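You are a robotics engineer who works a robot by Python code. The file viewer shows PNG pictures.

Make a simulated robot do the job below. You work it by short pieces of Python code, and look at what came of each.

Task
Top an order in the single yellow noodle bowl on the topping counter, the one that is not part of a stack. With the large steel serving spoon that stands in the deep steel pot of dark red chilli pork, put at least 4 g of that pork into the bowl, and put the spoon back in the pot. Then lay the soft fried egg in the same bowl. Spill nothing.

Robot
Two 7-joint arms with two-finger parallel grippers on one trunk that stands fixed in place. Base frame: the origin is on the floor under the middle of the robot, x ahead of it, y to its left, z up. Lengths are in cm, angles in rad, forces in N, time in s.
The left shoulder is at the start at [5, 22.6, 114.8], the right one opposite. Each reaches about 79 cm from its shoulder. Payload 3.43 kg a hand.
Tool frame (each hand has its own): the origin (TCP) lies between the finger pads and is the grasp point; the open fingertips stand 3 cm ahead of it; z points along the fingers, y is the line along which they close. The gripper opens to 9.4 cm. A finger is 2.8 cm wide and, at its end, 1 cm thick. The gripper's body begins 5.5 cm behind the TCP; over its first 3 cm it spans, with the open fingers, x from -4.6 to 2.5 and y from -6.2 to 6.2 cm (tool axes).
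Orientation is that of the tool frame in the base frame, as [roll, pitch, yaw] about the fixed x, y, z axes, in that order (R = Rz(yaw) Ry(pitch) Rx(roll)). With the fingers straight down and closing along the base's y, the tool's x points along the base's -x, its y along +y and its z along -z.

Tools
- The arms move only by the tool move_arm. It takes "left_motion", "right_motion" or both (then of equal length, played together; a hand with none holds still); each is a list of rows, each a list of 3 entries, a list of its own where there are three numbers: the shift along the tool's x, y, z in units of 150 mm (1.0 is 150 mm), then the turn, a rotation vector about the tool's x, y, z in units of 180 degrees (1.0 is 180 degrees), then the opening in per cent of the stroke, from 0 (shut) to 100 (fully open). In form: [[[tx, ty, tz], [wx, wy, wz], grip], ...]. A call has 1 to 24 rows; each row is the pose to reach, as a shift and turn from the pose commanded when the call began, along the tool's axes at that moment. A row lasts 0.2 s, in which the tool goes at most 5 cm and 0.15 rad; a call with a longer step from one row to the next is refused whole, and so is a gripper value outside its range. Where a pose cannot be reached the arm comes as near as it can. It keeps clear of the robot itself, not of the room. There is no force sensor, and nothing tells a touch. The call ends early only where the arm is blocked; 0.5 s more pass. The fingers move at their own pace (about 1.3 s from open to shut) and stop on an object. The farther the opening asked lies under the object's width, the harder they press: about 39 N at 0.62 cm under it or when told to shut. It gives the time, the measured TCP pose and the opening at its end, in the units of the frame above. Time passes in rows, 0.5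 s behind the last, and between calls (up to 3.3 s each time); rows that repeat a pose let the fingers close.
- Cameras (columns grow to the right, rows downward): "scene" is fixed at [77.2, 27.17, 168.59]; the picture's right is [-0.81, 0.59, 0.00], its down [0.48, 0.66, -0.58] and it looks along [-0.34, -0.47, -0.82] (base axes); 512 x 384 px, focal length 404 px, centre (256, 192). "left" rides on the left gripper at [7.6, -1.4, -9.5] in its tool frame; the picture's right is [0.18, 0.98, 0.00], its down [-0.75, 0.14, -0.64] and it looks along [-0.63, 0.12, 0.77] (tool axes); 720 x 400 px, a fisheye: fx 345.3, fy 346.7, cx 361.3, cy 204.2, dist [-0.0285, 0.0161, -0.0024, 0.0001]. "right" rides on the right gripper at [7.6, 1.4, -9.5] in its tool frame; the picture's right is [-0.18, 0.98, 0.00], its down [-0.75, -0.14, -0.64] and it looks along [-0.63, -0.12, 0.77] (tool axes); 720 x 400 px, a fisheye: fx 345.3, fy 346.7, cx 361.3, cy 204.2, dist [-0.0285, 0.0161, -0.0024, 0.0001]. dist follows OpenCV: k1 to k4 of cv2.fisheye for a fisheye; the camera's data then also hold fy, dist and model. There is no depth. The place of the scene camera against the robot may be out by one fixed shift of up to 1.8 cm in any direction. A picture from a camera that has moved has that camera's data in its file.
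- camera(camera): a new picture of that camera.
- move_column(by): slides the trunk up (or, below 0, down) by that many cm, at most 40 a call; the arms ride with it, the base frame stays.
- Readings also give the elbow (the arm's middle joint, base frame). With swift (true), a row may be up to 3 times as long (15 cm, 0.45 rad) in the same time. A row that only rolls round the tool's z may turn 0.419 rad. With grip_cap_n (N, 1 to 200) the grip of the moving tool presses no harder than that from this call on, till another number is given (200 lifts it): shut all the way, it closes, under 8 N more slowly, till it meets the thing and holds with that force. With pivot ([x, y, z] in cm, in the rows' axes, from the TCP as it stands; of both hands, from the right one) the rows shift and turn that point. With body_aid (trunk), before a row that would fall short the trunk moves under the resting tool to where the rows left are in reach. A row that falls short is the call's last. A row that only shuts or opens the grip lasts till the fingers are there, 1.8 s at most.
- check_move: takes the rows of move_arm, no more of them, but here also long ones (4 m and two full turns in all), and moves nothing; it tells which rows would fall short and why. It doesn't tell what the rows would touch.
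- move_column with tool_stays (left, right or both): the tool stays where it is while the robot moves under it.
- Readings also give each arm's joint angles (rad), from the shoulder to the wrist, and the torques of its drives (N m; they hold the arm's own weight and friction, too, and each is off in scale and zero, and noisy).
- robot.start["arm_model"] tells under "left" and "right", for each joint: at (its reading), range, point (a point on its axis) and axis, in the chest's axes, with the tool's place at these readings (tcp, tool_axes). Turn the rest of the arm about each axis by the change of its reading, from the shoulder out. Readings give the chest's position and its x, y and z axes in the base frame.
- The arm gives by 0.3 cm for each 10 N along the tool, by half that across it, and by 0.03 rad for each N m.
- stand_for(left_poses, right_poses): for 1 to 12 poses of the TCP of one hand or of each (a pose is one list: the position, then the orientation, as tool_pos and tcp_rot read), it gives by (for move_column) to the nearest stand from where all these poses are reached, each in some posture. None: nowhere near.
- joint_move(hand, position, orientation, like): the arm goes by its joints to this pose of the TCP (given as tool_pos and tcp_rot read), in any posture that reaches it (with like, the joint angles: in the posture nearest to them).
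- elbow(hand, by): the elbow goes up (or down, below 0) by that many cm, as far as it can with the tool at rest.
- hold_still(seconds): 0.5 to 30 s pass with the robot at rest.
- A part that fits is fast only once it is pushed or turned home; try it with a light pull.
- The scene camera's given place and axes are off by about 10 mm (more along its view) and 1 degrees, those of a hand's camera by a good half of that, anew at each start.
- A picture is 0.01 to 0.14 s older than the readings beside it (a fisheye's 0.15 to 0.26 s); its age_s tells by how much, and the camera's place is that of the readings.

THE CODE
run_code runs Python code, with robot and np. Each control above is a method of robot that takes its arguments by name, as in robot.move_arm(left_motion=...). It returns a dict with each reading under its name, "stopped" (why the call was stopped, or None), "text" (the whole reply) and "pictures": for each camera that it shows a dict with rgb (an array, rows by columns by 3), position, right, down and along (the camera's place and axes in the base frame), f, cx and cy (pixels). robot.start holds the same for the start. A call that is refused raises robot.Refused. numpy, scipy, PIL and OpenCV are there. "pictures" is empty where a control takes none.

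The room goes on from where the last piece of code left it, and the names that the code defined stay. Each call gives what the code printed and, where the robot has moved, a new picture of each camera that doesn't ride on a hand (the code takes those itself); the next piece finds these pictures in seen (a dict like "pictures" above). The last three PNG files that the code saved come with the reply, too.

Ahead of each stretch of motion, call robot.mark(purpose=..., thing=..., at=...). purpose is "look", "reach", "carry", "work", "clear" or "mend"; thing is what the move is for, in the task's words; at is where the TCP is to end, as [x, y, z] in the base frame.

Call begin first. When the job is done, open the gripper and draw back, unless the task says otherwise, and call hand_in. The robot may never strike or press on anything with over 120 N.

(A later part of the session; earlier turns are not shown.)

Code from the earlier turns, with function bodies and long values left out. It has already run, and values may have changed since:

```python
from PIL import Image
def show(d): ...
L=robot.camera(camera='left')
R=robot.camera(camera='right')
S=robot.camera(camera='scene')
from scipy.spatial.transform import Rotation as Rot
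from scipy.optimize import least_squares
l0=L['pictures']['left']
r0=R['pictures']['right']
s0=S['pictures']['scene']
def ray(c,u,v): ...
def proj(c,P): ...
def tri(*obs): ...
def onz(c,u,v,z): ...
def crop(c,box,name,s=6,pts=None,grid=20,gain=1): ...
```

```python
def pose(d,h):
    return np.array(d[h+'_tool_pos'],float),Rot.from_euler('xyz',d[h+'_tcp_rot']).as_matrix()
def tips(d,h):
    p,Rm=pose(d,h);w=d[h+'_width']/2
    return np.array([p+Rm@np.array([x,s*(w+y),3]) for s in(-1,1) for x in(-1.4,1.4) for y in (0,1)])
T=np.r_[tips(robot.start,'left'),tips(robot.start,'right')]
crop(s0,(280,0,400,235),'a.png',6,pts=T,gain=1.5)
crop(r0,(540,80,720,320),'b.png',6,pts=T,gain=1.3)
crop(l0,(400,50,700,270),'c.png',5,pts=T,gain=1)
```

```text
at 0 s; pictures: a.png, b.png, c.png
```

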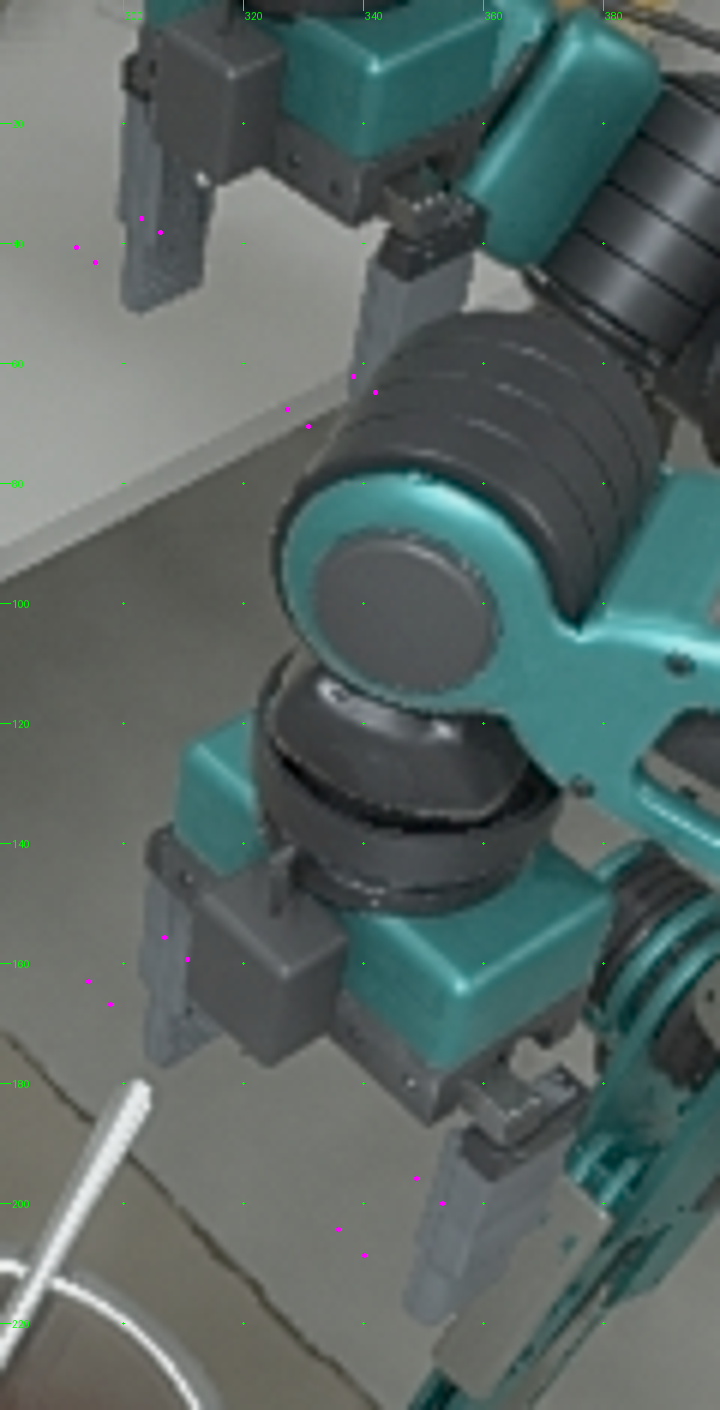

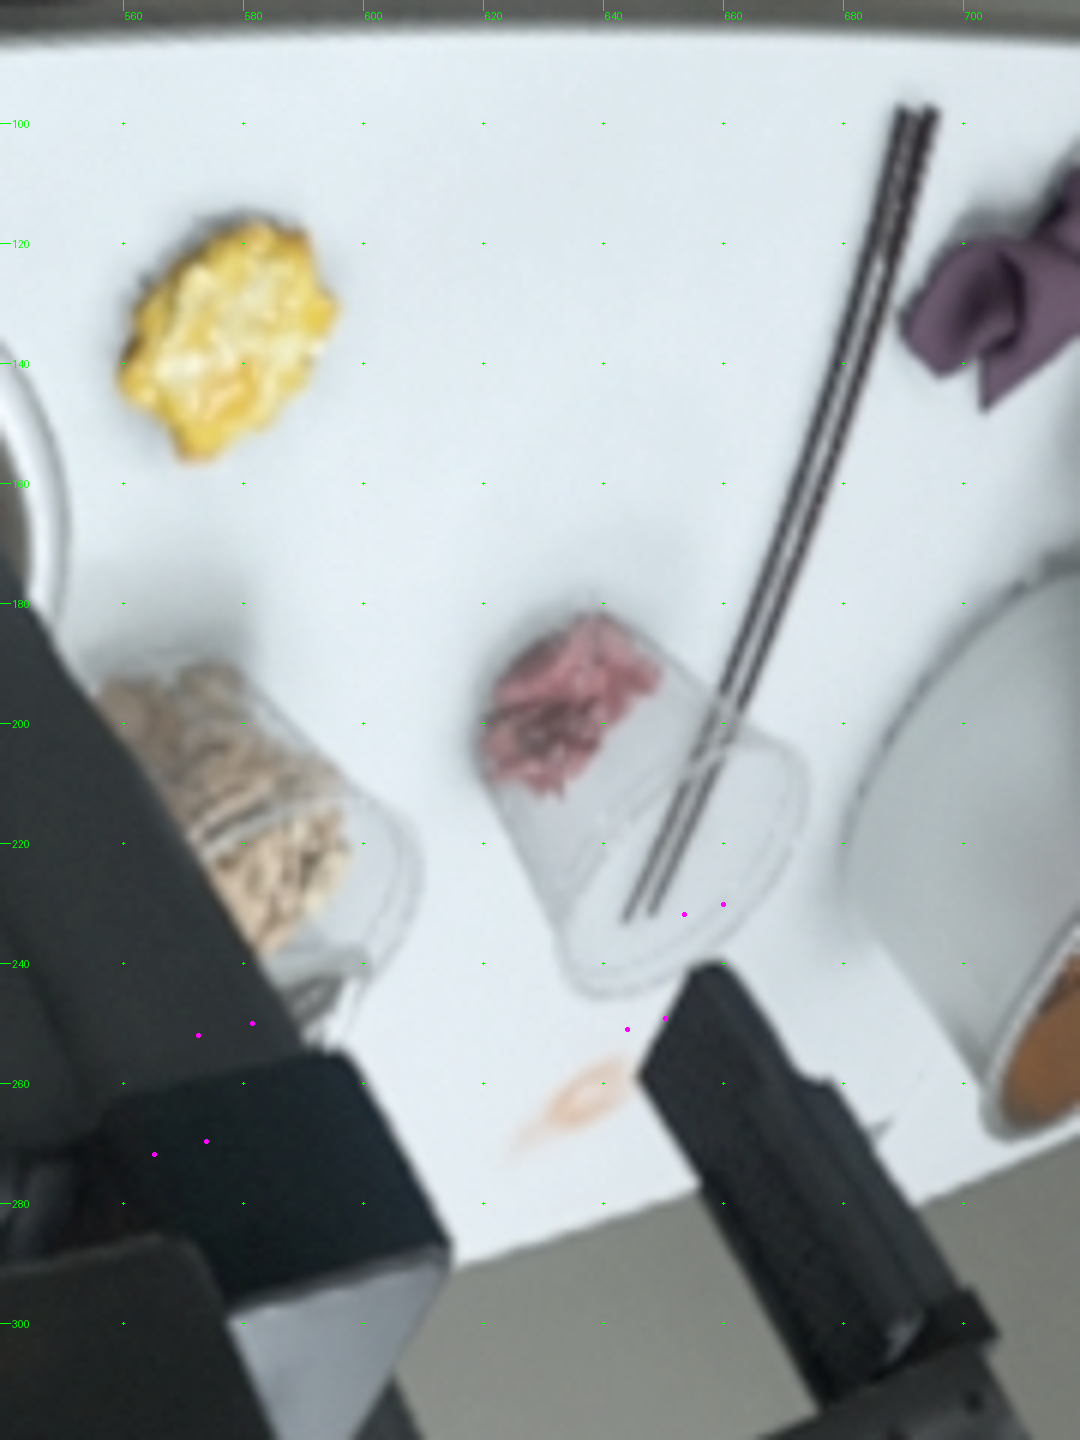

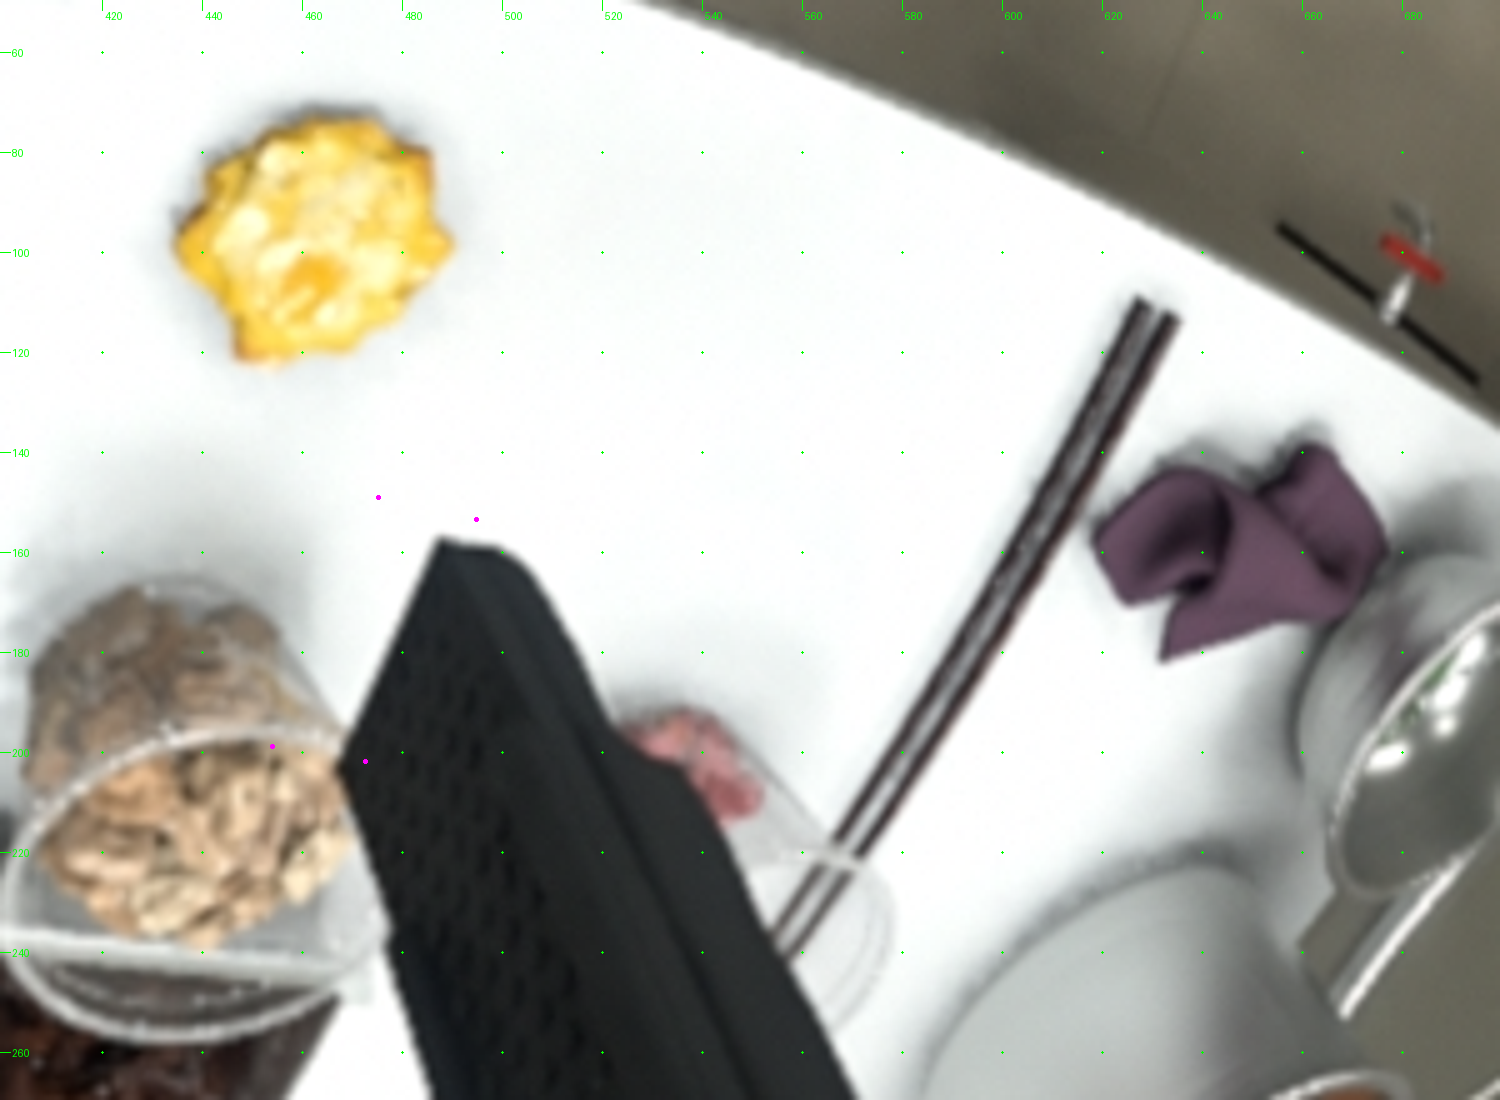

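```python
def cv(pts,o,s): return np.array(pts,float)/s+np.array(o)-.5
# views: name -> (camera dict, kind, tool pose)
views={'l0':(l0,'left',pose(robot.start,'left')),'r0':(r0,'right',pose(robot.start,'right')),'s0':(s0,'scene',None)}
circ={'pot':{'l0':cv([(92,520),(115,350),(215,195),(350,78),(1130,220),(1250,400),(1282,560),(1240,770),(1110,945),(880,1065),(700,1088),(540,1075),(200,840),(120,690)],(180,0),6),
 'r0':cv([(110,620),(135,480),(220,355),(640,172),(800,212),(920,320),(972,470),(955,580),(560,912),(400,912),(240,850),(140,740)],(390,90),6),
 's0':cv([(106,670),(150,500),(300,350),(540,285),(800,360),(940,520),(977,670),(940,840),(780,1005),(550,1066),(300,985),(160,840)],(200,170),8)},
'bowl':{'l0':cv([(225,380),(250,230),(330,128),(430,100),(560,145),(660,270),(720,500),(690,680),(620,755),(530,779),(400,740),(290,620),(240,490)],(0,0),6),
 'r0':cv([(330,247),(440,230),(560,255),(670,325),(738,470),(715,570),(630,640),(520,663),(400,640)],(170,110),5),
 's0':cv([(711,390),(745,290),(850,207),(990,176),(1120,208),(1200,295),(1210,350),(1170,450),(1060,530),(930,557),(810,530),(735,460)],(50,110),7)},
'cup2':{'l0':cv([(468,1010),(500,915),(580,888),(700,935),(800,1050),(825,1160),(790,1250),(720,1273),(600,1235),(510,1130)],(0,0),6),
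 'r0':cv([(545,815),(600,750),(700,731),(820,765),(878,850),(840,910),(730,938),(610,905)],(170,110),5),
 's0':cv([(363,660),(410,555),(510,485),(600,469),(700,505),(749,600),(710,690),(605,770),(510,785),(410,750)],(50,110),7)},
}
pts={'or':{'l0':(313.7,68.2),'s0':(275.1,269.5)},
'ye':{'l0':(305.8,32.8),'s0':(287,254.25)},
'p3':{'l0':(272.8,110.8),'s0':(233,276.4),'r0':(446.7,185.8)},
'p4':{'l0':(254.5,64.2),'s0':(250.1,249.5),'r0':(433.7,164.5)},
'neck':{'l0':(289.5,87.8),'s0':(255.5,270.5),'r0':(460.8,169.2)},
'tip':{'r0':(443.7,119.5),'s0':(303,180.1)},
'corner':{'l0':(45.5,10.8),'r0':(189.5,143.7)},
'yolk':{'l0':(462,105.5),'r0':(577.5,145.5),'s0':(331,363)},
'egg_a':{'l0':(490,98.3),'r0':(595.7,130.5),'s0':(343,381)},
'egg_b':{'l0':(434.5,98.5),'r0':(559.3,142.5),'s0':(326.5,343.5)},
'ch1':{'l0':(627.7,109),'r0':(689.7,97.3)},'ch2':{'l0':(634,112.7),'r0':(694.7,97.5)},
'cloth':{'l0':(631.7,181.7),'r0':(703.5,147.8)},
'ham1':{'l0':(152,194),'r0':(359,277),'s0':(139.5,228.5)},
'ham2':{'r0':(402.5,262.5),'s0':(170,249.5)},
}
del pts['egg_a']['s0'],pts['egg_b']['s0']
# finger tip corners: (view, hand, sx, sy(sign), outer, uv)
fing=[('l0','left',1,1,0,(487.3,157)),('l0','left',-1,1,0,(467,203)),('l0','left',1,-1,0,(269,121.7)),
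('r0','right',1,-1,0,(234,160.3)),('r0','right',-1,-1,0,(255.5,208.5)),('r0','right',1,1,0,(467.7,122.8)),
('r0','left',1,1,0,(655,240.5)),('r0','left',-1,1,0,(645.5,258.7)),
('s0','right',-1,-1,0,(302.5,51.5)),('s0','right',1,-1,0,(313,47)),('s0','left',-1,-1,0,(306.5,177.3)),('s0','left',-1,1,0,(347,217))]
def corr(c,kind,tp,x):
    i={'left':0,'right':6,'scene':12}[kind]; t=x[i:i+3]; w=Rot.from_rotvec(np.radians(x[i+3:i+6])).as_matrix()
    if tp is not None: t=tp[1]@t; w=tp[1]@w@tp[1].T
    o=dict(c);o['position']=np.array(c['position'])+t
    for k in('right','down','along'):o[k]=w@np.array(c[k])
    return o
def circ_res(c,uv,C):
    a=np.linspace(0,2*np.pi,720,endpoint=False)
    q=proj(c,np.c_[C[0]+C[3]*np.cos(a),C[1]+C[3]*np.sin(a),np.full(720,C[2])])
    out=[]
    for p in uv:
        i=np.argmin(((q-p)**2).sum(1));t=q[(i+1)%720]-q[i-1];t/=np.linalg.norm(t);e=p-q[i]
        out.append(e[0]*t[1]-e[1]*t[0])
    return np.array(out)
C0={'pot':[51,0,95,11],'bowl':[50,-28,88,8],'cup2':[63,-22,92,6]}
def BA(verbose=True):
    pn=list(pts);cn=list(circ)
    x0=np.r_[np.zeros(18),1.4,3,0,np.concatenate([C0[k] for k in cn]),np.concatenate([tri(*[(views[v][0],*uv) for v,uv in pts[k].items()])[0] for k in pn])]
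    def f(x,rep=False):
        cams={v:corr(*views[v],x) for v in views}
        r=[x[:18]/np.array(([.4]*3+[.4]*3)*2+[1.4]*3+[.7]*3),(x[18:21]-[1.4,3,0])/[.1,.15,.1]]
        for j,k in enumerate(cn):
            for v,uv in circ[k].items():
                e=circ_res(cams[v],uv,x[21+4*j:25+4*j]);r.append(e/1.0)
                if rep:print(k,v,np.round(np.sqrt((e**2).mean()),2),end='; ')
        o=21+4*len(cn)
        for j,k in enumerate(pn):
            for v,uv in pts[k].items():
                e=proj(cams[v],x[o+3*j:o+3*j+3])[0]-uv;r.append(e/1.0)
                if rep and np.abs(e).max()>1.5:print(k,v,e)
        for v,h,sx,sy,ou,uv in fing:
            p,Rm=pose(robot.start,h)
            e=proj(cams[v],p+Rm@np.array([sx*x[18],sy*(4.7+x[20]),x[19]]))[0]-uv;r.append(e/1.2)
            if rep:print('f',v,h,e)
        return np.concatenate(r)
    s=least_squares(f,x0,loss='soft_l1',f_scale=1.5);x=s.x
    cov=np.linalg.inv(s.jac.T@s.jac);sd=np.sqrt(np.diag(cov))
    if verbose:f(x,True)
    print(x[:18].reshape(3,6),x[18:21]);out={}
    for j,k in enumerate(cn):out[k]=x[21+4*j:25+4*j];print(k,out[k],sd[21+4*j:25+4*j])
    o=21+4*len(cn)
    for j,k in enumerate(pn):out[k]=x[o+3*j:o+3*j+3];print(k,out[k],sd[o+3*j:o+3*j+3])
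    return x[:18],out
XC,W=BA()
```

```text
pot l0 1.05; pot r0 0.6; pot s0 0.49; bowl l0 0.5; bowl r0 0.38; bowl s0 0.27; cup2 l0 0.77; cup2 r0 0.34; cup2 s0 0.32; p4 l0 [0.531 6.069]
p4 r0 [-0.664 -1.721]
yolk r0 [ 0.962 -1.692]
f l0 left [0.125 0.011]
f l0 left [ 0.176 -0.333]
f l0 left [-0.178  0.258]
f r0 right [ 0.006 -0.082]
f r0 right [0.253 0.27 ]
f r0 right [-0.164 -0.654]
f r0 left [-0.38   0.534]
f r0 left [-0.411  0.731]
f s0 right [0.061 0.808]
f s0 right [-0.031  0.303]
f s0 left [ 0.468 -0.087]
f s0 left [ 0.098 -0.727]
[[ 0.416 -0.737 -0.185 -0.356 -0.158  0.525]
 [-0.009  0.347  0.648  0.014  0.485 -0.287]
 [-0.383 -1.352  0.396 -1.068 -0.517  0.016]] [1.348 2.967 0.106]
pot [52.544 -5.831 92.847 11.395] [0.173 0.102 0.268 0.069]
bowl [ 52.356 -40.817  88.79    9.276] [0.224 0.255 0.386 0.076]
cup2 [ 69.953 -37.069  91.04    6.475] [0.298 0.236 0.378 0.064]
or [51.393 -4.181 84.544] [0.234 0.174 0.537]
ye [46.764 -5.784 84.222] [0.212 0.177 0.579]
p3 [59.526 -9.615 82.128] [0.281 0.17  0.452]
p4 [ 52.644 -12.109  84.248] [0.304 0.167 0.497]
neck [54.953 -7.184 83.754] [0.251 0.156 0.435]
tip [ 37.684 -12.446  98.45 ] [0.172 0.125 0.32 ]
corner [ 42.556 -55.013  80.37 ] [0.356 0.736 0.899]
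yolk [54.055 17.769 81.761] [0.258 0.268 0.469]
egg_a [51.908 22.192 80.963] [0.431 0.566 0.918]
egg_b [54.146 13.798 80.575] [0.437 0.396 0.867]
ch1 [45.474 51.47  80.152] [0.442 1.45  1.217]
ch2 [45.633 53.936 79.898] [0.459 1.556 1.26 ]
cloth [60.16  65.042 79.87 ] [1.129 2.676 1.828]
ham1 [ 71.684 -28.193  90.58 ] [0.341 0.233 0.415]
ham2 [ 68.789 -19.485  90.788] [0.32  0.206 0.407]
at 0 s; pictures: none, as the robot has not moved
```

```python
AM=robot.start['arm_model']
def fk(h,q,chest=np.array([0,0,114.71])):
    m=AM[h];Rr=np.eye(3);t=np.zeros(3);P=[]
    for i in range(7):
        a=np.array(m['axis'][i]);p=np.array(m['point'][i]);P.append(Rr@p+t+chest)
        Ri=Rot.from_rotvec(a/np.linalg.norm(a)*(q[i]-m['at'][i])).as_matrix()
        t=t+Rr@(p-Ri@p);Rr=Rr@Ri
    return Rr@np.array(m['tcp'])+t+chest,Rr@np.array(m['tool_axes']).T,np.array(P)
def ik(h,p,Rm,q0,chest=np.array([0,0,114.71])):
    rg=np.array(AM[h]['range']);q0=np.clip(q0,rg[:,0]+.031,rg[:,1]-.031)
    def f(q):
        a,b,_=fk(h,q,chest);return np.r_[a-p,30*Rot.from_matrix(b@Rm.T).as_rotvec(),.1*(q-q0)]
    s=least_squares(f,q0,bounds=(rg[:,0]+.03,rg[:,1]-.03));return s.x,np.linalg.norm(s.fun[:6])
def unit(v): v=np.array(v,float);return v/np.linalg.norm(v)
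def SF(head,pitch,roll=0):
    # spoon frame: columns h (towards bowl), s (left), n (up); degrees, pitch down positive
    return Rot.from_euler('ZYX',[head,pitch,roll],degrees=True).as_matrix()
def G(al):
    a=np.radians(al);z=np.array([np.cos(a),np.sin(a),0]);y=np.array([0,0,1.]);return np.c_[np.cross(y,z),y,z]
def eul(Rm): return Rot.from_matrix(Rm).as_euler('xyz').tolist()
hd=unit(W['neck']-W['tip']);head0=np.degrees(np.arctan2(hd[1],hd[0]));pit0=-np.degrees(np.arcsin(hd[2]));print(head0,pit0,np.linalg.norm(W['neck']-W['tip']))
for al in(35,45,60):
    q=np.array(robot.start['right_joint angles']);print('alpha',al)
    seq=[('grasp',W['tip']+3*hd,SF(head0,pit0))]
    for nm,b,F in [('steep',[50,-6.5,86],SF(head0,65)),('end',[57,-4.5,83],SF(head0,38)),('level',[57,-4.5,97],SF(head0,0)),('bowl',[52,-41,93],SF(5,5)),('dump',[52,-41,88],SF(5,25,-110))]:
        seq.append((nm,np.array(b)-23.5*F[:,0],F))
    for nm,p,F in seq:
        q,e=ik('right',p,F@G(al),q);print(nm,p,q,round(e,2),'elbow',fk('right',q)[2][3],'wrist',fk('right',q)[2][5])
for tilt in (0,10,15,20,25,30):
    Re=Rot.from_euler('ZY',[40,-tilt],degrees=True).as_matrix()@np.diag([-1.,1,-1])
    print(tilt,Re[:,2],robot.stand_for(right_poses=[[53,18,83.3]+eul(Re)])['text'])
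```

```text
16.943890352797048 39.14702761742902 23.278746392958634
alpha 35
grasp [ 39.909 -11.768  96.556] [ 1.209  1.232 -1.508  2.303 -1.962  0.421 -1.   ] 0.0 elbow [ 16.251 -50.553 110.586] wrist [ 31.539 -25.711 106.383]
steep [ 40.5    -9.394 107.298] [ 1.566  0.988 -1.327  2.106 -1.3    1.058 -0.9  ] 0.0 elbow [ 23.336 -46.867 115.107] wrist [ 37.381 -21.734 121.404]
end [39.286 -9.897 97.468] [ 1.109  1.182 -1.381  2.345 -2.102  0.494 -0.869] 0.0 elbow [ 17.09  -49.939 109.104] wrist [ 30.728 -23.895 107.051]
level [ 34.52  -11.349  97.   ] [-0.204  1.054 -0.448  2.4   -2.579 -0.016 -1.386] 0.0 elbow [  3.561 -48.543  98.899] wrist [ 22.809 -26.308  96.997]
bowl [ 28.679 -43.04   95.048] [-1.122  1.186  0.436  1.64  -2.832 -1.072 -0.815] 7.23 elbow [ -3.778 -51.042 108.474] wrist [ 18.231 -55.676  89.431]
dump [ 30.783 -42.856  97.932] [ 0.043  2.536 -0.772  2.469 -2.747  0.247 -1.696] 0.0 elbow [  5.378 -41.01  138.93 ] wrist [ 20.718 -40.001 113.788]
alpha 45
grasp [ 39.909 -11.768  96.556] [ 1.48   1.224 -1.833  2.194 -1.083  0.276 -1.842] 0.0 elbow [ 17.038 -50.482 113.084] wrist [ 33.855 -27.657 105.034]
steep [ 40.5    -9.394 107.298] [ 1.891  1.032 -1.786  2.055 -0.898  0.795 -1.258] 0.0 elbow [ 21.52  -47.641 119.733] wrist [ 38.98  -23.901 119.474]
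end [39.286 -9.897 97.468] [ 1.586  1.178 -1.937  2.24  -1.282  0.2   -1.612] 0.0 elbow [ 18.35  -49.923 114.197] wrist [ 33.071 -25.834 105.737]
level [ 34.52  -11.349  97.   ] [ 1.365  1.288 -2.124  2.314 -1.932 -0.494 -1.785] 0.0 elbow [ 14.677 -51.265 111.612] wrist [ 25.583 -28.115  96.995]
bowl [ 28.679 -43.04   95.048] [ 0.971  1.893 -1.855  1.757 -2.723 -1.206 -0.862] 0.0 elbow [ -1.761 -51.987 118.649] wrist [ 16.513 -57.588  96.217]
dump [ 30.783 -42.856  97.932] [ 0.003  2.536 -0.621  2.425 -1.92   0.369 -2.397] 0.0 elbow [  6.542 -40.82  139.029] wrist [ 23.565 -38.883 115.05 ]
alpha 60
grasp [ 39.909 -11.768  96.556] [ 1.198  1.18  -1.552  2.005 -0.503  0.574 -2.461] 0.0 elbow [ 17.51  -49.893 109.853] wrist [ 37.651 -29.656 102.549]
steep [ 40.5    -9.394 107.298] [ 1.677  1.058 -1.661  1.959 -0.59   0.833 -1.613] 0.0 elbow [ 21.569 -48.058 116.299] wrist [ 41.45  -26.306 115.906]
end [39.286 -9.897 97.468] [ 1.191  1.157 -1.528  2.057 -0.571  0.512 -2.389] 0.0 elbow [ 18.061 -49.585 109.588] wrist [ 36.913 -27.819 103.312]
level [ 34.52  -11.349  97.   ] [-0.071  0.89  -0.286  2.161 -0.882  0.727 -2.972] 0.0 elbow [  5.523 -45.811  95.055] wrist [ 30.225 -29.855  96.991]
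bowl [ 28.679 -43.04   95.048] [-0.461  0.714  0.776  1.578 -0.779  1.695 -2.972] 0.0 elbow [ -3.524 -43.512  94.326] wrist [ 20.68  -60.255  95.866]
dump [ 30.783 -42.856  97.932] [-0.568  1.369  0.709  2.318 -1.934  1.829 -2.845] 0.0 elbow [  3.696 -52.591 109.848] wrist [ 28.224 -37.442 115.963]
0 [ 0.  0. -1.] by: None
10 [ 0.133  0.112 -0.985] by: None
15 [ 0.198  0.166 -0.966] by: None
20 [ 0.262  0.22  -0.94 ] by: -10.0
25 [ 0.324  0.272 -0.906] by: -10.0
30 [ 0.383  0.321 -0.866] by: -10.0
at 0 s; pictures: scene
```

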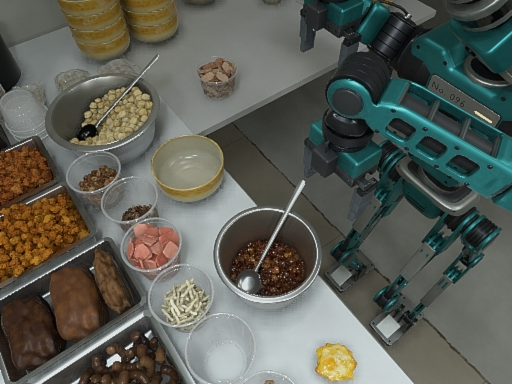

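```python
def G(al,flip=1):
    a=np.radians(al);z=np.array([np.cos(a),np.sin(a),0]);y=np.array([0,0,1.])*flip;return np.c_[np.cross(y,z),y,z]
CMD={h:pose(robot.start,h) for h in('left','right')}
def rows(h,poses,grips):
    p0,R0=CMD[h]
    if np.isscalar(grips):grips=[grips]*len(poses)
    return [[(R0.T@(np.array(p)-p0)/15).tolist(),(Rot.from_matrix(R0.T@Rm).as_rotvec()/np.pi).tolist(),float(g)] for (p,Rm),g in zip(poses,grips)]
for flip in(1,-1):
  for al in(45,60):
    q=np.array(robot.start['right_joint angles']);print('alpha',al,flip)
    if flip<0:q[6]=0.5
    F0=SF(head0,pit0);g=G(al,flip)
    seq=[('pre',W['tip']+3*hd-8*(F0@g)[:,2],F0),('grasp',W['tip']+3*hd,F0)]
    for nm,b,F in [('steep',[50,-6.5,86],SF(head0,65)),('end',[57,-4.5,83],SF(head0,38)),('level',[57,-4.5,97],SF(head0,0)),('bowl',[52,-41,93],SF(0,5)),('dump',[52,-41,88],SF(0,35,-90)),('back',[52,-41,98],SF(0,30,-30)),('back2',[54,-6,100],SF(head0,35))]:
        seq.append((nm,np.array(b)-23.5*F[:,0],F))
    seq.append(seq[1])
    for nm,p,F in seq:
        q,e=ik('right',p,F@g,q);print(nm,p,q,round(e,2),'elbow',fk('right',q)[2][3])
    try: print(robot.check_move(right_motion=rows('right',[(p,F@g) for _,p,F in seq],50))['text'])
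    except robot.Refused as e: print('ref',e)
```

```text
alpha 45 1
pre [ 37.361 -18.458 100.127] [ 1.658  1.502 -1.897  2.248 -0.783  0.503 -2.129] 0.0 elbow [  9.024 -52.741 114.415]
grasp [ 39.909 -11.768  96.556] [ 1.66   1.2   -2.04   2.194 -0.898  0.217 -1.999] 0.0 elbow [ 17.704 -50.232 114.938]
steep [ 40.5    -9.394 107.298] [ 2.104  0.991 -2.043  2.055 -0.736  0.705 -1.382] 0.0 elbow [ 21.067 -47.016 123.134]
end [39.286 -9.897 97.468] [ 1.751  1.146 -2.126  2.24  -1.077  0.13  -1.786] 0.0 elbow [ 19.03  -49.545 116.189]
level [ 34.52  -11.349  97.   ] [ 1.545  1.247 -2.329  2.314 -1.865 -0.56  -1.83 ] 0.0 elbow [ 16.011 -50.901 113.048]
bowl [ 28.589 -41.     95.048] [ 1.044  1.946 -1.935  1.891 -2.668 -1.073 -0.933] 0.0 elbow [ -3.487 -51.514 118.815]
dump [ 32.75  -41.    101.479] [-0.199  2.536 -0.704  2.221 -2.832 -0.202 -1.188] 9.73 elbow [ 11.278 -40.928 138.17 ]
back [ 31.648 -41.    109.75 ] [ 0.19   2.536 -0.857  1.984 -2.804 -1.044 -0.36 ] 0.0 elbow [  1.73  -41.105 138.638]
back2 [ 35.586 -11.61  113.479] [-0.092  2.536  0.03   2.402 -2.036 -0.555 -0.239] 0.0 elbow [  9.269 -39.815 139.433]
grasp [ 39.909 -11.768  96.556] [-0.843  2.445  0.215  2.194 -1.752 -0.502 -0.885] 0.0 elbow [ 23.902 -41.723 128.946]
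every row is in reach
alpha 60 1
pre [ 38.961 -19.299  99.081] [ 1.45   1.378 -1.765  1.977 -0.33   0.786 -2.602] 0.0 elbow [ 12.625 -52.01  113.39 ]
grasp [ 39.909 -11.768  96.556] [ 1.394  1.173 -1.783  2.005 -0.342  0.542 -2.595] 0.0 elbow [ 18.289 -49.813 111.899]
steep [ 40.5    -9.394 107.298] [ 1.905  1.031 -1.94   1.959 -0.411  0.775 -1.76 ] 0.0 elbow [ 21.498 -47.668 119.667]
end [39.286 -9.897 97.468] [ 1.386  1.152 -1.757  2.057 -0.391  0.474 -2.541] 0.0 elbow [ 18.843 -49.519 111.746]
level [ 34.52  -11.349  97.   ] [-0.071  0.89  -0.286  2.161 -0.882  0.727 -2.972] 0.0 elbow [  5.523 -45.812  95.056]
bowl [ 28.589 -41.     95.048] [-0.565  0.663  0.793  1.718 -0.771  1.539 -2.972] 0.0 elbow [ -6.166 -42.381  94.47 ]
dump [ 32.75  -41.    101.479] [-0.595  1.616  0.765  2.021 -1.42   1.784 -2.648] 0.0 elbow [  7.745 -52.849 116.198]
back [ 31.648 -41.    109.75 ] [-0.469  1.241  0.993  1.8   -0.895  1.744 -2.304] 0.0 elbow [  2.248 -51.852 106.862]
back2 [ 35.586 -11.61  113.479] [-0.921  1.831  1.022  2.261 -0.32   0.573 -2.189] 0.0 elbow [ 13.177 -51.479 119.611]
grasp [ 39.909 -11.768  96.556] [-1.122  2.091  0.665  2.041  0.183  0.526 -2.972] 2.28 elbow [ 20.244 -48.317 120.312]
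right hand would fall short: row 10 (row 10: joint 1, 7 at its end (1 is at the shoulder); short by 2.4 cm and 0.0 rad; another posture of the arm reaches the last pose; with body_aid the robot looks for a place from which the rows are in reach)
alpha 45 -1
pre [ 37.361 -18.458 100.127] [ 1.702  1.5   -1.942  2.247 -0.777  0.501  1.007] 0.0 elbow [  9.058 -52.738 114.509]
grasp [ 39.909 -11.768  96.556] [ 1.682  1.196 -2.064  2.193 -0.866  0.21   1.114] 0.0 elbow [ 17.797 -50.187 115.177]
steep [ 40.5    -9.394 107.298] [ 2.133  0.983 -2.079  2.055 -0.708  0.693  1.737] 0.0 elbow [ 21.008 -46.874 123.642]
end [39.286 -9.897 97.468] [ 1.765  1.142 -2.142  2.24  -1.043  0.124  1.325] 0.0 elbow [ 19.1   -49.497 116.38 ]
level [ 34.52  -11.349  97.   ] [ 1.564  1.241 -2.35   2.314 -1.859 -0.568  1.308] 0.0 elbow [ 16.165 -50.85  113.224]
bowl [ 28.589 -41.     95.048] [ 1.053  1.947 -1.94   1.891 -2.672 -1.071  2.213] 0.0 elbow [ -3.562 -51.501 118.751]
dump [ 32.75  -41.    101.479] [-0.199  2.536 -0.704  2.221 -2.832 -0.202  1.954] 9.74 elbow [ 11.282 -40.927 138.17 ]
back [ 31.648 -41.    109.75 ] [ 0.189  2.536 -0.856  1.984 -2.803 -1.044  2.782] 0.0 elbow [  1.742 -41.105 138.64 ]
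back2 [ 35.586 -11.61  113.479] [-0.092  2.536  0.031  2.401 -2.037 -0.555  2.903] 0.0 elbow [  9.277 -39.815 139.432]
grasp [ 39.909 -11.768  96.556] [-0.843  2.445  0.215  2.193 -1.754 -0.502  2.258] 0.0 elbow [ 23.898 -41.733 128.938]
right hand would fall short: row 1, 2, 3, 4, 5, 6, 7, 8, 9, 10 (row 1: joint 4 at its end (1 is at the shoulder); short by 12.6 cm and 1.204 rad; another posture of the arm reaches the last pose; with body_aid the robot looks for a place from which the rows are in reach)
alpha 60 -1
pre [ 38.961 -19.299  99.081] [ 1.54   1.374 -1.866  1.977 -0.301  0.781  0.514] 0.0 elbow [ 12.8   -51.982 113.886]
grasp [ 39.909 -11.768  96.556] [ 1.46   1.166 -1.861  2.004 -0.282  0.534  0.496] 0.0 elbow [ 18.58  -49.733 112.612]
steep [ 40.5    -9.394 107.298] [ 1.983  1.012 -2.039  1.958 -0.336  0.759  1.319] 0.0 elbow [ 21.494 -47.386 120.941]
end [39.286 -9.897 97.468] [ 1.454  1.145 -1.836  2.056 -0.32   0.464  0.54 ] 0.0 elbow [ 19.138 -49.439 112.514]
level [ 34.52  -11.349  97.   ] [ 0.822  1.283 -1.417  2.161  0.175  0.514 -0.75 ] 0.0 elbow [ 12.912 -51.133 107.769]
bowl [ 28.589 -41.     95.048] [ 0.769  1.82  -1.665  1.717  0.36   1.312 -0.839] 0.0 elbow [  0.991 -52.497 118.569]
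dump [ 32.75  -41.    101.479] [-0.179  2.536 -0.311  2.02  -0.687  0.939  0.026] 0.0 elbow [ 11.243 -40.368 138.607]
back [ 31.648 -41.    109.75 ] [ 0.303  2.235 -0.71   1.8   -0.032  1.289 -0.011] 0.0 elbow [  1.159 -47.285 132.063]
back2 [ 35.586 -11.61  113.479] [-0.283  2.317  0.151  2.26   0.731  0.704 -0.01 ] 0.0 elbow [ 12.709 -44.667 134.179]
grasp [ 39.909 -11.768  96.556] [-1.009  2.342  0.354  2.004  0.806  0.683 -0.409] 0.0 elbow [ 24.34  -43.867 124.667]
right hand would fall short: row 1, 2, 3, 4, 5, 6, 7, 8, 9, 10 (row 1: joint 4, 7 at its end (1 is at the shoulder); short by 13.9 cm and 1.344 rad; another posture of the arm reaches the last pose; with body_aid the robot looks for a place from which the rows are in reach)
at 0 s; pictures: scene
```

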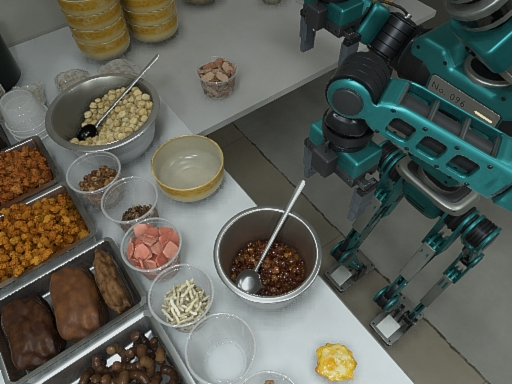

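```python
cams={v:corr(*views[v],XC) for v in views}
def avg(cam,n=6):
    ps=[robot.camera(camera=cam)['pictures'][cam] for _ in range(n)]
    c=dict(ps[-1]);c['rgb']=np.mean([p['rgb'].astype(float) for p in ps],0).round().astype(np.uint8);return c
for v,k in(('l0','left'),('r0','right'),('s0','scene')): cams[v]['rgb']=avg(k)['rgb']
sp={'l0':cv([(578,608),(700,527),(815,610),(700,705),(610,555),(785,555),(785,672),(612,675)],(180,0),6),
's0':cv([(390,795),(292,885),(490,890),(320,820),(460,825),(465,955)],(200,170),8),
'r0':cv([(358,540),(420,578),(380,495),(385,570),(470,562)],(390,90),6)}
def ell(x,n=360):
    a=np.linspace(0,2*np.pi,n,endpoint=False);F=SF(head0,x[5],x[6])
    return x[:3]+np.outer(np.cos(a)*x[3],F[:,0])+np.outer(np.sin(a)*x[4],F[:,1])
def cres(q,uv):
    out=[];n=len(q)
    for p in uv:
        i=np.argmin(((q-p)**2).sum(1));t=unit(q[(i+1)%n]-q[i-1]);e=p-q[i];out.append(e[0]*t[1]-e[1]*t[0])
    return np.array(out)
s=least_squares(lambda x:np.concatenate([cres(proj(cams[v],ell(x)),sp[v]) for v in sp]),[57,-6.5,82.5,3.3,2.9,20,0])
print(s.x,s.fun);E=ell(s.x,36);print(E[0],E[18])
crop(cams['l0'],(255,60,335,130),'a.png',14,pts=E,gain=1.5,grid=10)
crop(cams['s0'],(220,250,280,310),'b.png',16,pts=E,gain=1.5,grid=10)
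crop(cams['r0'],(425,105,485,195),'c.png',12,pts=E,gain=1.5,grid=10)
```

```text
[57.585 -6.342 82.444  2.867  2.868 18.918 -1.211] [ 0.023  0.291 -0.034 -0.615  0.474 -0.194  0.203 -0.165 -0.093  0.084 -0.402 -0.607 -0.043  0.365  0.107 -0.069 -0.514  0.792  0.214]
[60.18  -5.552 81.515] [54.991 -7.132 83.373]
at 0 s; pictures: a.png, b.png, c.png
```

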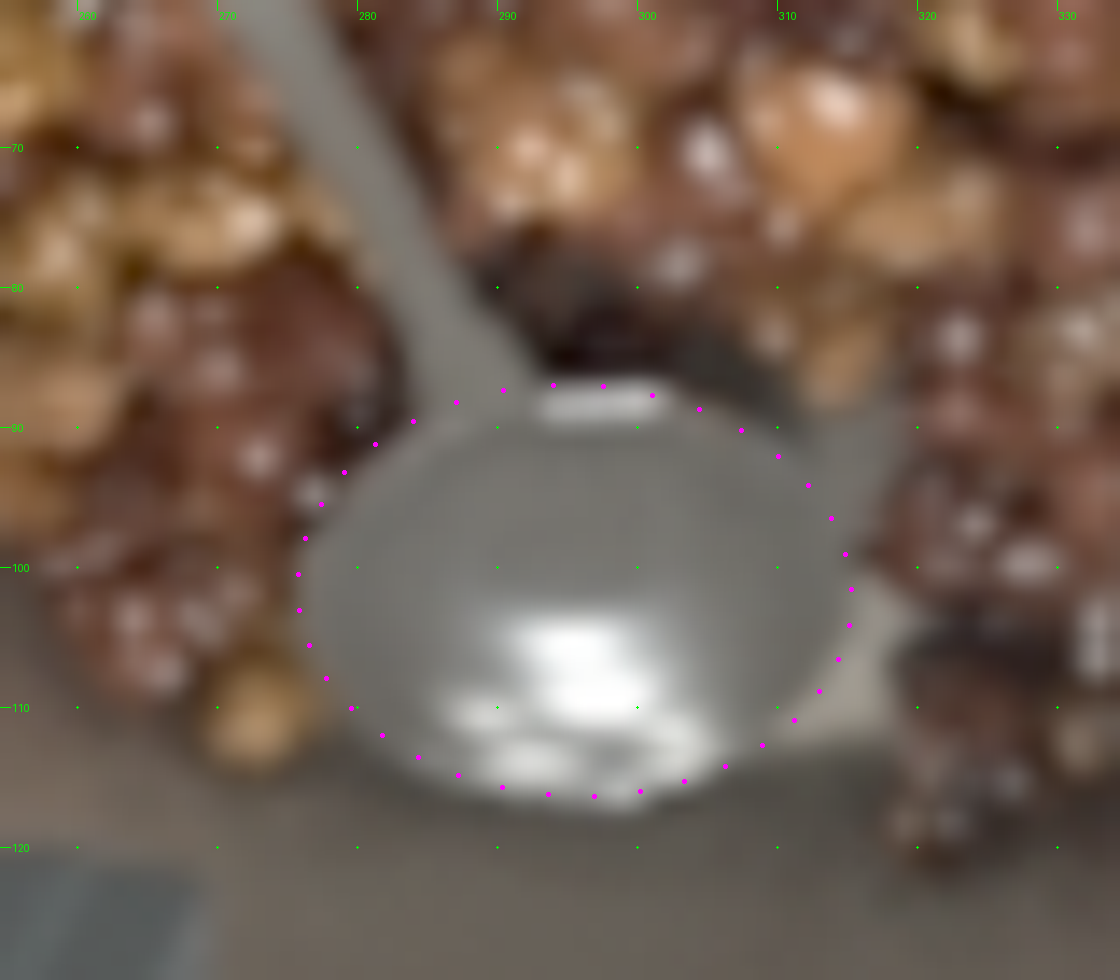

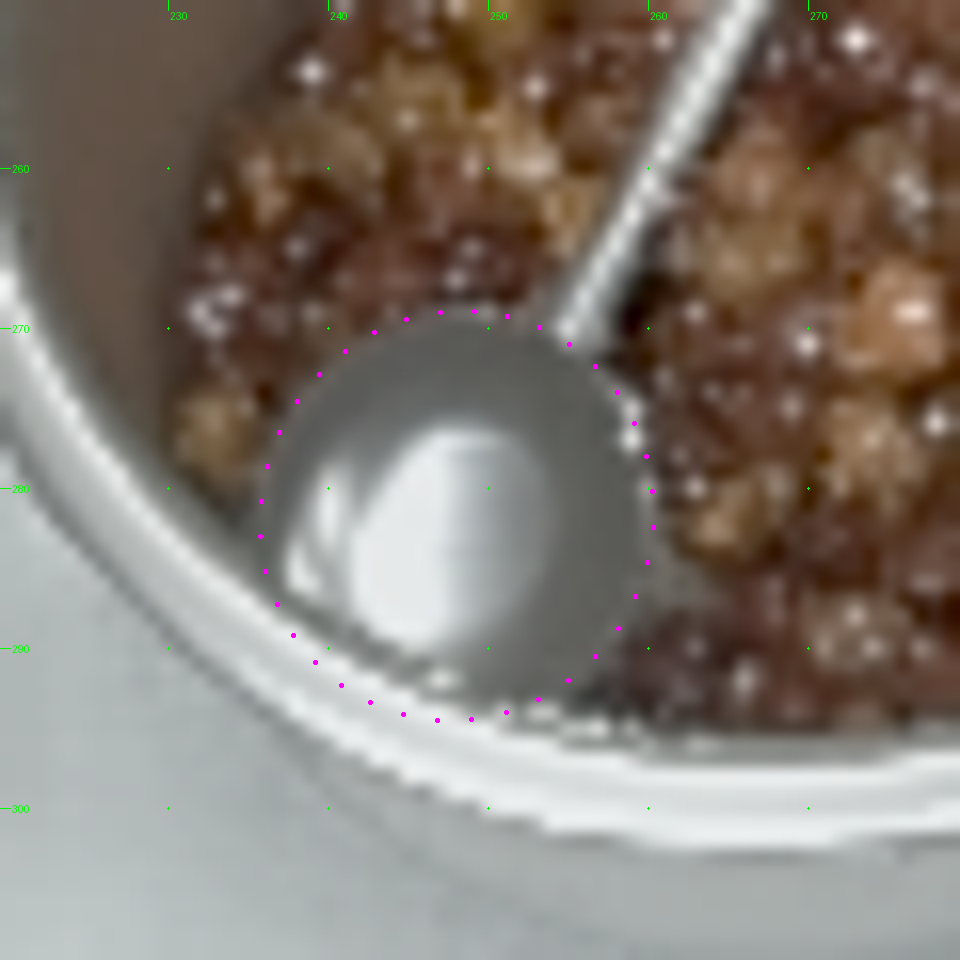

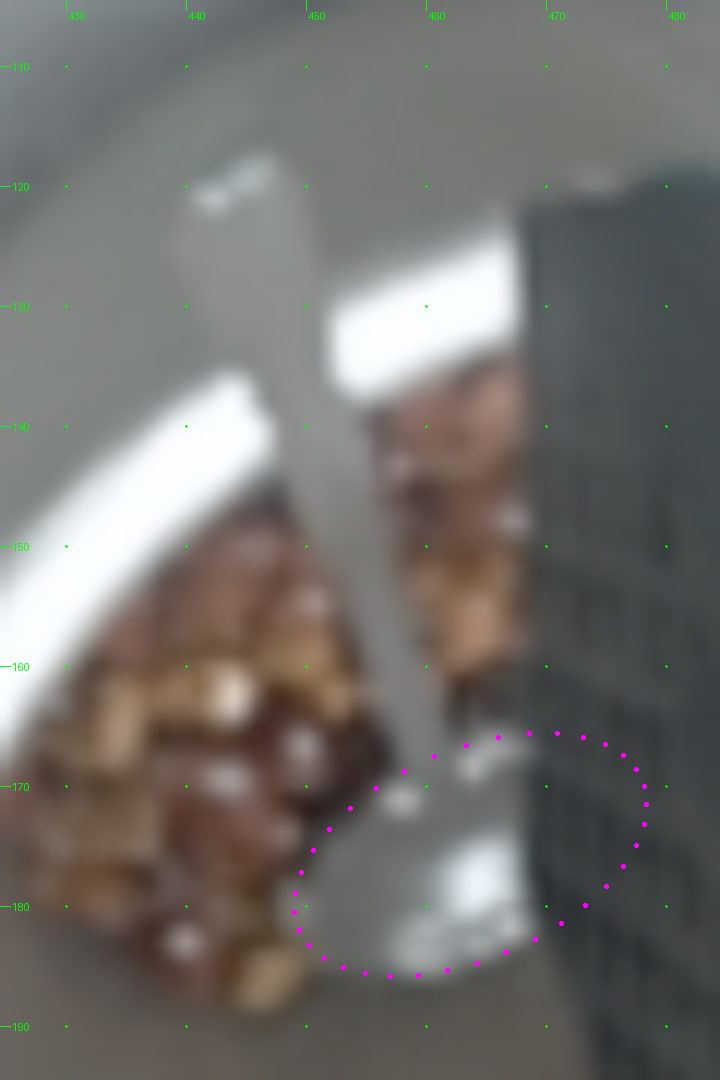

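```python
from scipy.spatial.transform import Slerp
from scipy.interpolate import CubicSpline, PchipInterpolator
DOWN=np.diag([-1.,1,-1])
def Rz(d): return Rot.from_euler('z',d,degrees=True).as_matrix()
def ease(n,k=.25):
    t=np.arange(1,n+1)/n;v=1/(1-k)
    return np.where(t<k,v*t*t/(2*k),np.where(t>1-k,1-v*(1-t)**2/(2*k),v*(t-k/2)))
def bez(P,t):
    P=[np.array(p,float) for p in P]
    while len(P)>1:P=[(1-t)*a+t*b for a,b in zip(P[:-1],P[1:])]
    return P[0]
def slerp(A,B,t): return A@Rot.from_rotvec(t*Rot.from_matrix(A.T@B).as_rotvec()).as_matrix()
def swtw(A,B,t,sign,ts=None):
    ax=np.cross(A[:,2],B[:,2]);an=np.arctan2(np.linalg.norm(ax),A[:,2]@B[:,2]);ax=unit(ax)
    M=(Rot.from_rotvec(ax*an).as_matrix()@A).T@B;tw=np.arctan2(M[1,0],M[0,0])
    if sign and np.sign(tw)!=sign:tw+=sign*2*np.pi
    return Rot.from_rotvec(ax*an*(t if ts is None else ts)).as_matrix()@A@Rot.from_rotvec([0,0,tw*t]).as_matrix()
def steps(h,ps):
    a=[CMD[h]]+list(ps)
    return max(np.linalg.norm(x[0]-y[0]) for x,y in zip(a,a[1:])),max(Rot.from_matrix(x[1].T@y[1]).magnitude() for x,y in zip(a,a[1:]))
last=robot.start
def go(right=None,rg=None,left=None,lg=100,check=False,**kw):
    global last
    a={}
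    if right is not None:a['right_motion']=rows('right',right,rg)
    if left is not None:a['left_motion']=rows('left',left,lg)
    if check:
        print([ (h,np.round(steps(h,p),3)) for h,p in(('right',right),('left',left)) if p is not None],robot.check_move(**a)['text']);return
    r=robot.move_arm(**a,**kw);last=r
    for h,p in(('right',right),('left',left)):
        if p is not None:
            CMD[h]=(np.array(p[-1][0],float),p[-1][1]);m=pose(r,h)
            print(h,'at',m[0],'err',m[0]-CMD[h][0],np.degrees(Rot.from_matrix(m[1]@CMD[h][1].T).as_rotvec()),'w',r[h+'_width'],'q',r[h+'_joint angles'],'tau',r[h+'_joint torques'],'elbow',r[h+'_elbow'])
    print('t',r['t'],'stopped',r['stopped'],'chest',r['chest position'])
    return r
AL=60;g=G(AL,-1);F0=SF(head0,pit0);Rg=F0@g;pg=W['tip']+3.2*hd
pre=pg-7*Rg[:,2]
p0,R0=CMD['right']
rp=[(bez([p0,[32,-24,118],pre-5*Rg[:,2]+[0,0,3],pre],t),swtw(R0,Rg,t,+1)) for t in ease(24,.15)]
pl,Rl=CMD['left']
lp=[(bez([pl,[38,17,116]],t),slerp(Rl,Rz(-30)@DOWN,t)) for t in np.r_[ease(14),np.ones(10)]]
go(rp,np.linspace(100,50,24),lp,check=True)
q=np.array(last['right_joint angles'])
for p,Rm in rp[::2]+rp[-1:]:
    q,e=ik('right',p,Rm,q);print(p,q,round(e,2),'cam',p+Rm@[7.6,1.4,-9.5])
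```

```text
[('right', array([1.596, 0.2  ])), ('left', array([1.631, 0.05 ]))] right hand would fall short: row 19, 20, 21, 22, 23, 24 (row 19: joint 3, 7 at its end (1 is at the shoulder); short by 0.3 cm and 1.728 rad; another posture of the arm reaches the last pose; with body_aid the robot looks for a place from which the rows are in reach)
[ 28.2   -20.316 123.181] [ 2.344  0.91  -1.453  1.987 -0.783  1.977 -1.832] 0.0 cam [ 20.621 -18.807 132.681]
[ 28.862 -20.878 122.215] [ 2.343  0.973 -1.488  2.008 -0.8    1.915 -1.674] 0.0 cam [ 21.707 -18.465 131.856]
[ 30.115 -21.663 120.176] [ 2.328  1.079 -1.55   2.046 -0.832  1.798 -1.394] 0.0 cam [ 24.432 -18.106 130.424]
[ 31.478 -22.208 117.721] [ 2.295  1.181 -1.615  2.081 -0.863  1.67  -1.108] 0.0 cam [ 28.054 -18.386 128.84 ]
[ 32.871 -22.494 115.008] [ 2.247  1.271 -1.683  2.109 -0.89   1.533 -0.828] 0.0 cam [ 32.122 -19.53  126.866]
[ 34.244 -22.528 112.148] [ 2.186  1.345 -1.754  2.124 -0.903  1.388 -0.56 ] 0.0 cam [ 36.193 -21.499 124.194]
[ 35.546 -22.314 109.253] [ 2.115  1.397 -1.828  2.124 -0.892  1.237 -0.309] 0.0 cam [ 39.834 -24.015 120.597]
[ 36.729 -21.859 106.434] [ 2.038  1.423 -1.902  2.108 -0.843  1.087 -0.082] 0.0 cam [ 42.669 -26.623 116.026]
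[ 37.742 -21.169 103.803] [ 1.957  1.422 -1.973  2.078 -0.742  0.947  0.111] 0.0 cam [ 44.423 -28.805 110.662]
[ 38.537 -20.249 101.471] [ 1.869  1.397 -2.03   2.04  -0.578  0.832  0.262] 0.0 cam [ 44.947 -30.099 104.915]
[ 39.053 -19.136  99.592] [ 1.773  1.357 -2.064  2.001 -0.366  0.758  0.374] 0.0 cam [ 44.262 -30.218  99.495]
[ 39.215 -18.408  98.734] [ 1.716  1.33  -2.074  1.98  -0.232  0.737  0.432] 0.0 cam [ 43.38  -29.747  96.721]
[ 39.228 -18.313  98.64 ] [ 1.709  1.326 -2.075  1.978 -0.215  0.735  0.439] 0.0 cam [ 43.246 -29.661  96.397]
at 0 s; pictures: scene
```

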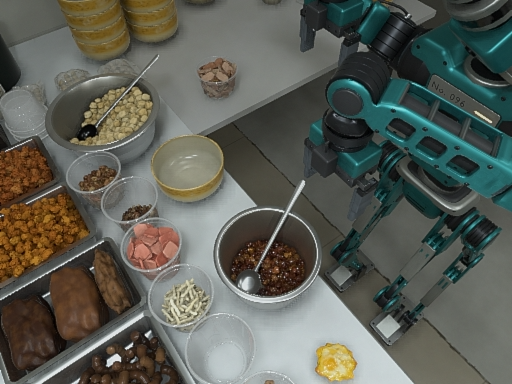

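```python
def rpath(t): return (bez([p0,[32,-24,118],pre-5*Rg[:,2]+[0,0,3],pre],t),swtw(R0,Rg,t,+1))
ts=np.r_[0.015,np.linspace(0.045,0.55,16)]
rp=[rpath(t) for t in ts]
lp=[(bez([pl,[38,17,116]],t),slerp(Rl,Rz(-30)@DOWN,t)) for t in ease(len(rp))]
go(rp,np.linspace(100,65,len(rp)),lp,check=True)
robot.mark(purpose='reach',thing='large steel serving spoon',at=pg.tolist())
go(rp,np.linspace(100,65,len(rp)),lp)
def snap(cam,name=None,n=3):
    c=avg(cam,n);tp=None if cam=='scene' else pose(last,cam)
    if name: views[name]=(c,cam,tp)
    return corr(c,cam,tp,XC)
def spoonpts(tip=None,F=None):
    return np.r_[[W['tip']+k*hd for k in np.arange(0,23.3,2)],E]
l1=snap('left','l1');r1=snap('right','r1')
crop(l1,(0,0,720,400),'a.png',2,pts=spoonpts(),grid=50)
crop(r1,(0,0,720,400),'b.png',2,pts=spoonpts(),grid=50)
```

```text
[('right', array([1.097, 0.137])), ('left', array([1.344, 0.041]))] every row is in reach
right at [ 35.58 -22.34 109.37] err [ 0.021 -0.029  0.146] [-0.176 -0.156 -0.091] w 6.62 q [2.035, 1.401, -1.738, 2.126, -0.904, 1.25, -0.293] tau [7.56, -2.8, 5.38, -1.43, 0.39, -0.55, 0.1] elbow [11.54, -51.95, 117.77]
left at [ 37.94  17.06 115.87] err [-0.06  0.06 -0.13] [0.136 0.054 0.115] w 9.37 q [2.082, 0.761, -1.524, 1.852, -1.091, 1.841, -2.498] tau [10.32, -0.86, 6.02, -1.55, 0.26, 0.18, -0.12] elbow [25.36, 42.2, 126.47]
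t 4.2 stopped None chest [-0.01, -0.05, 114.69]
at 4 s; pictures: scene, a.png, b.png
```

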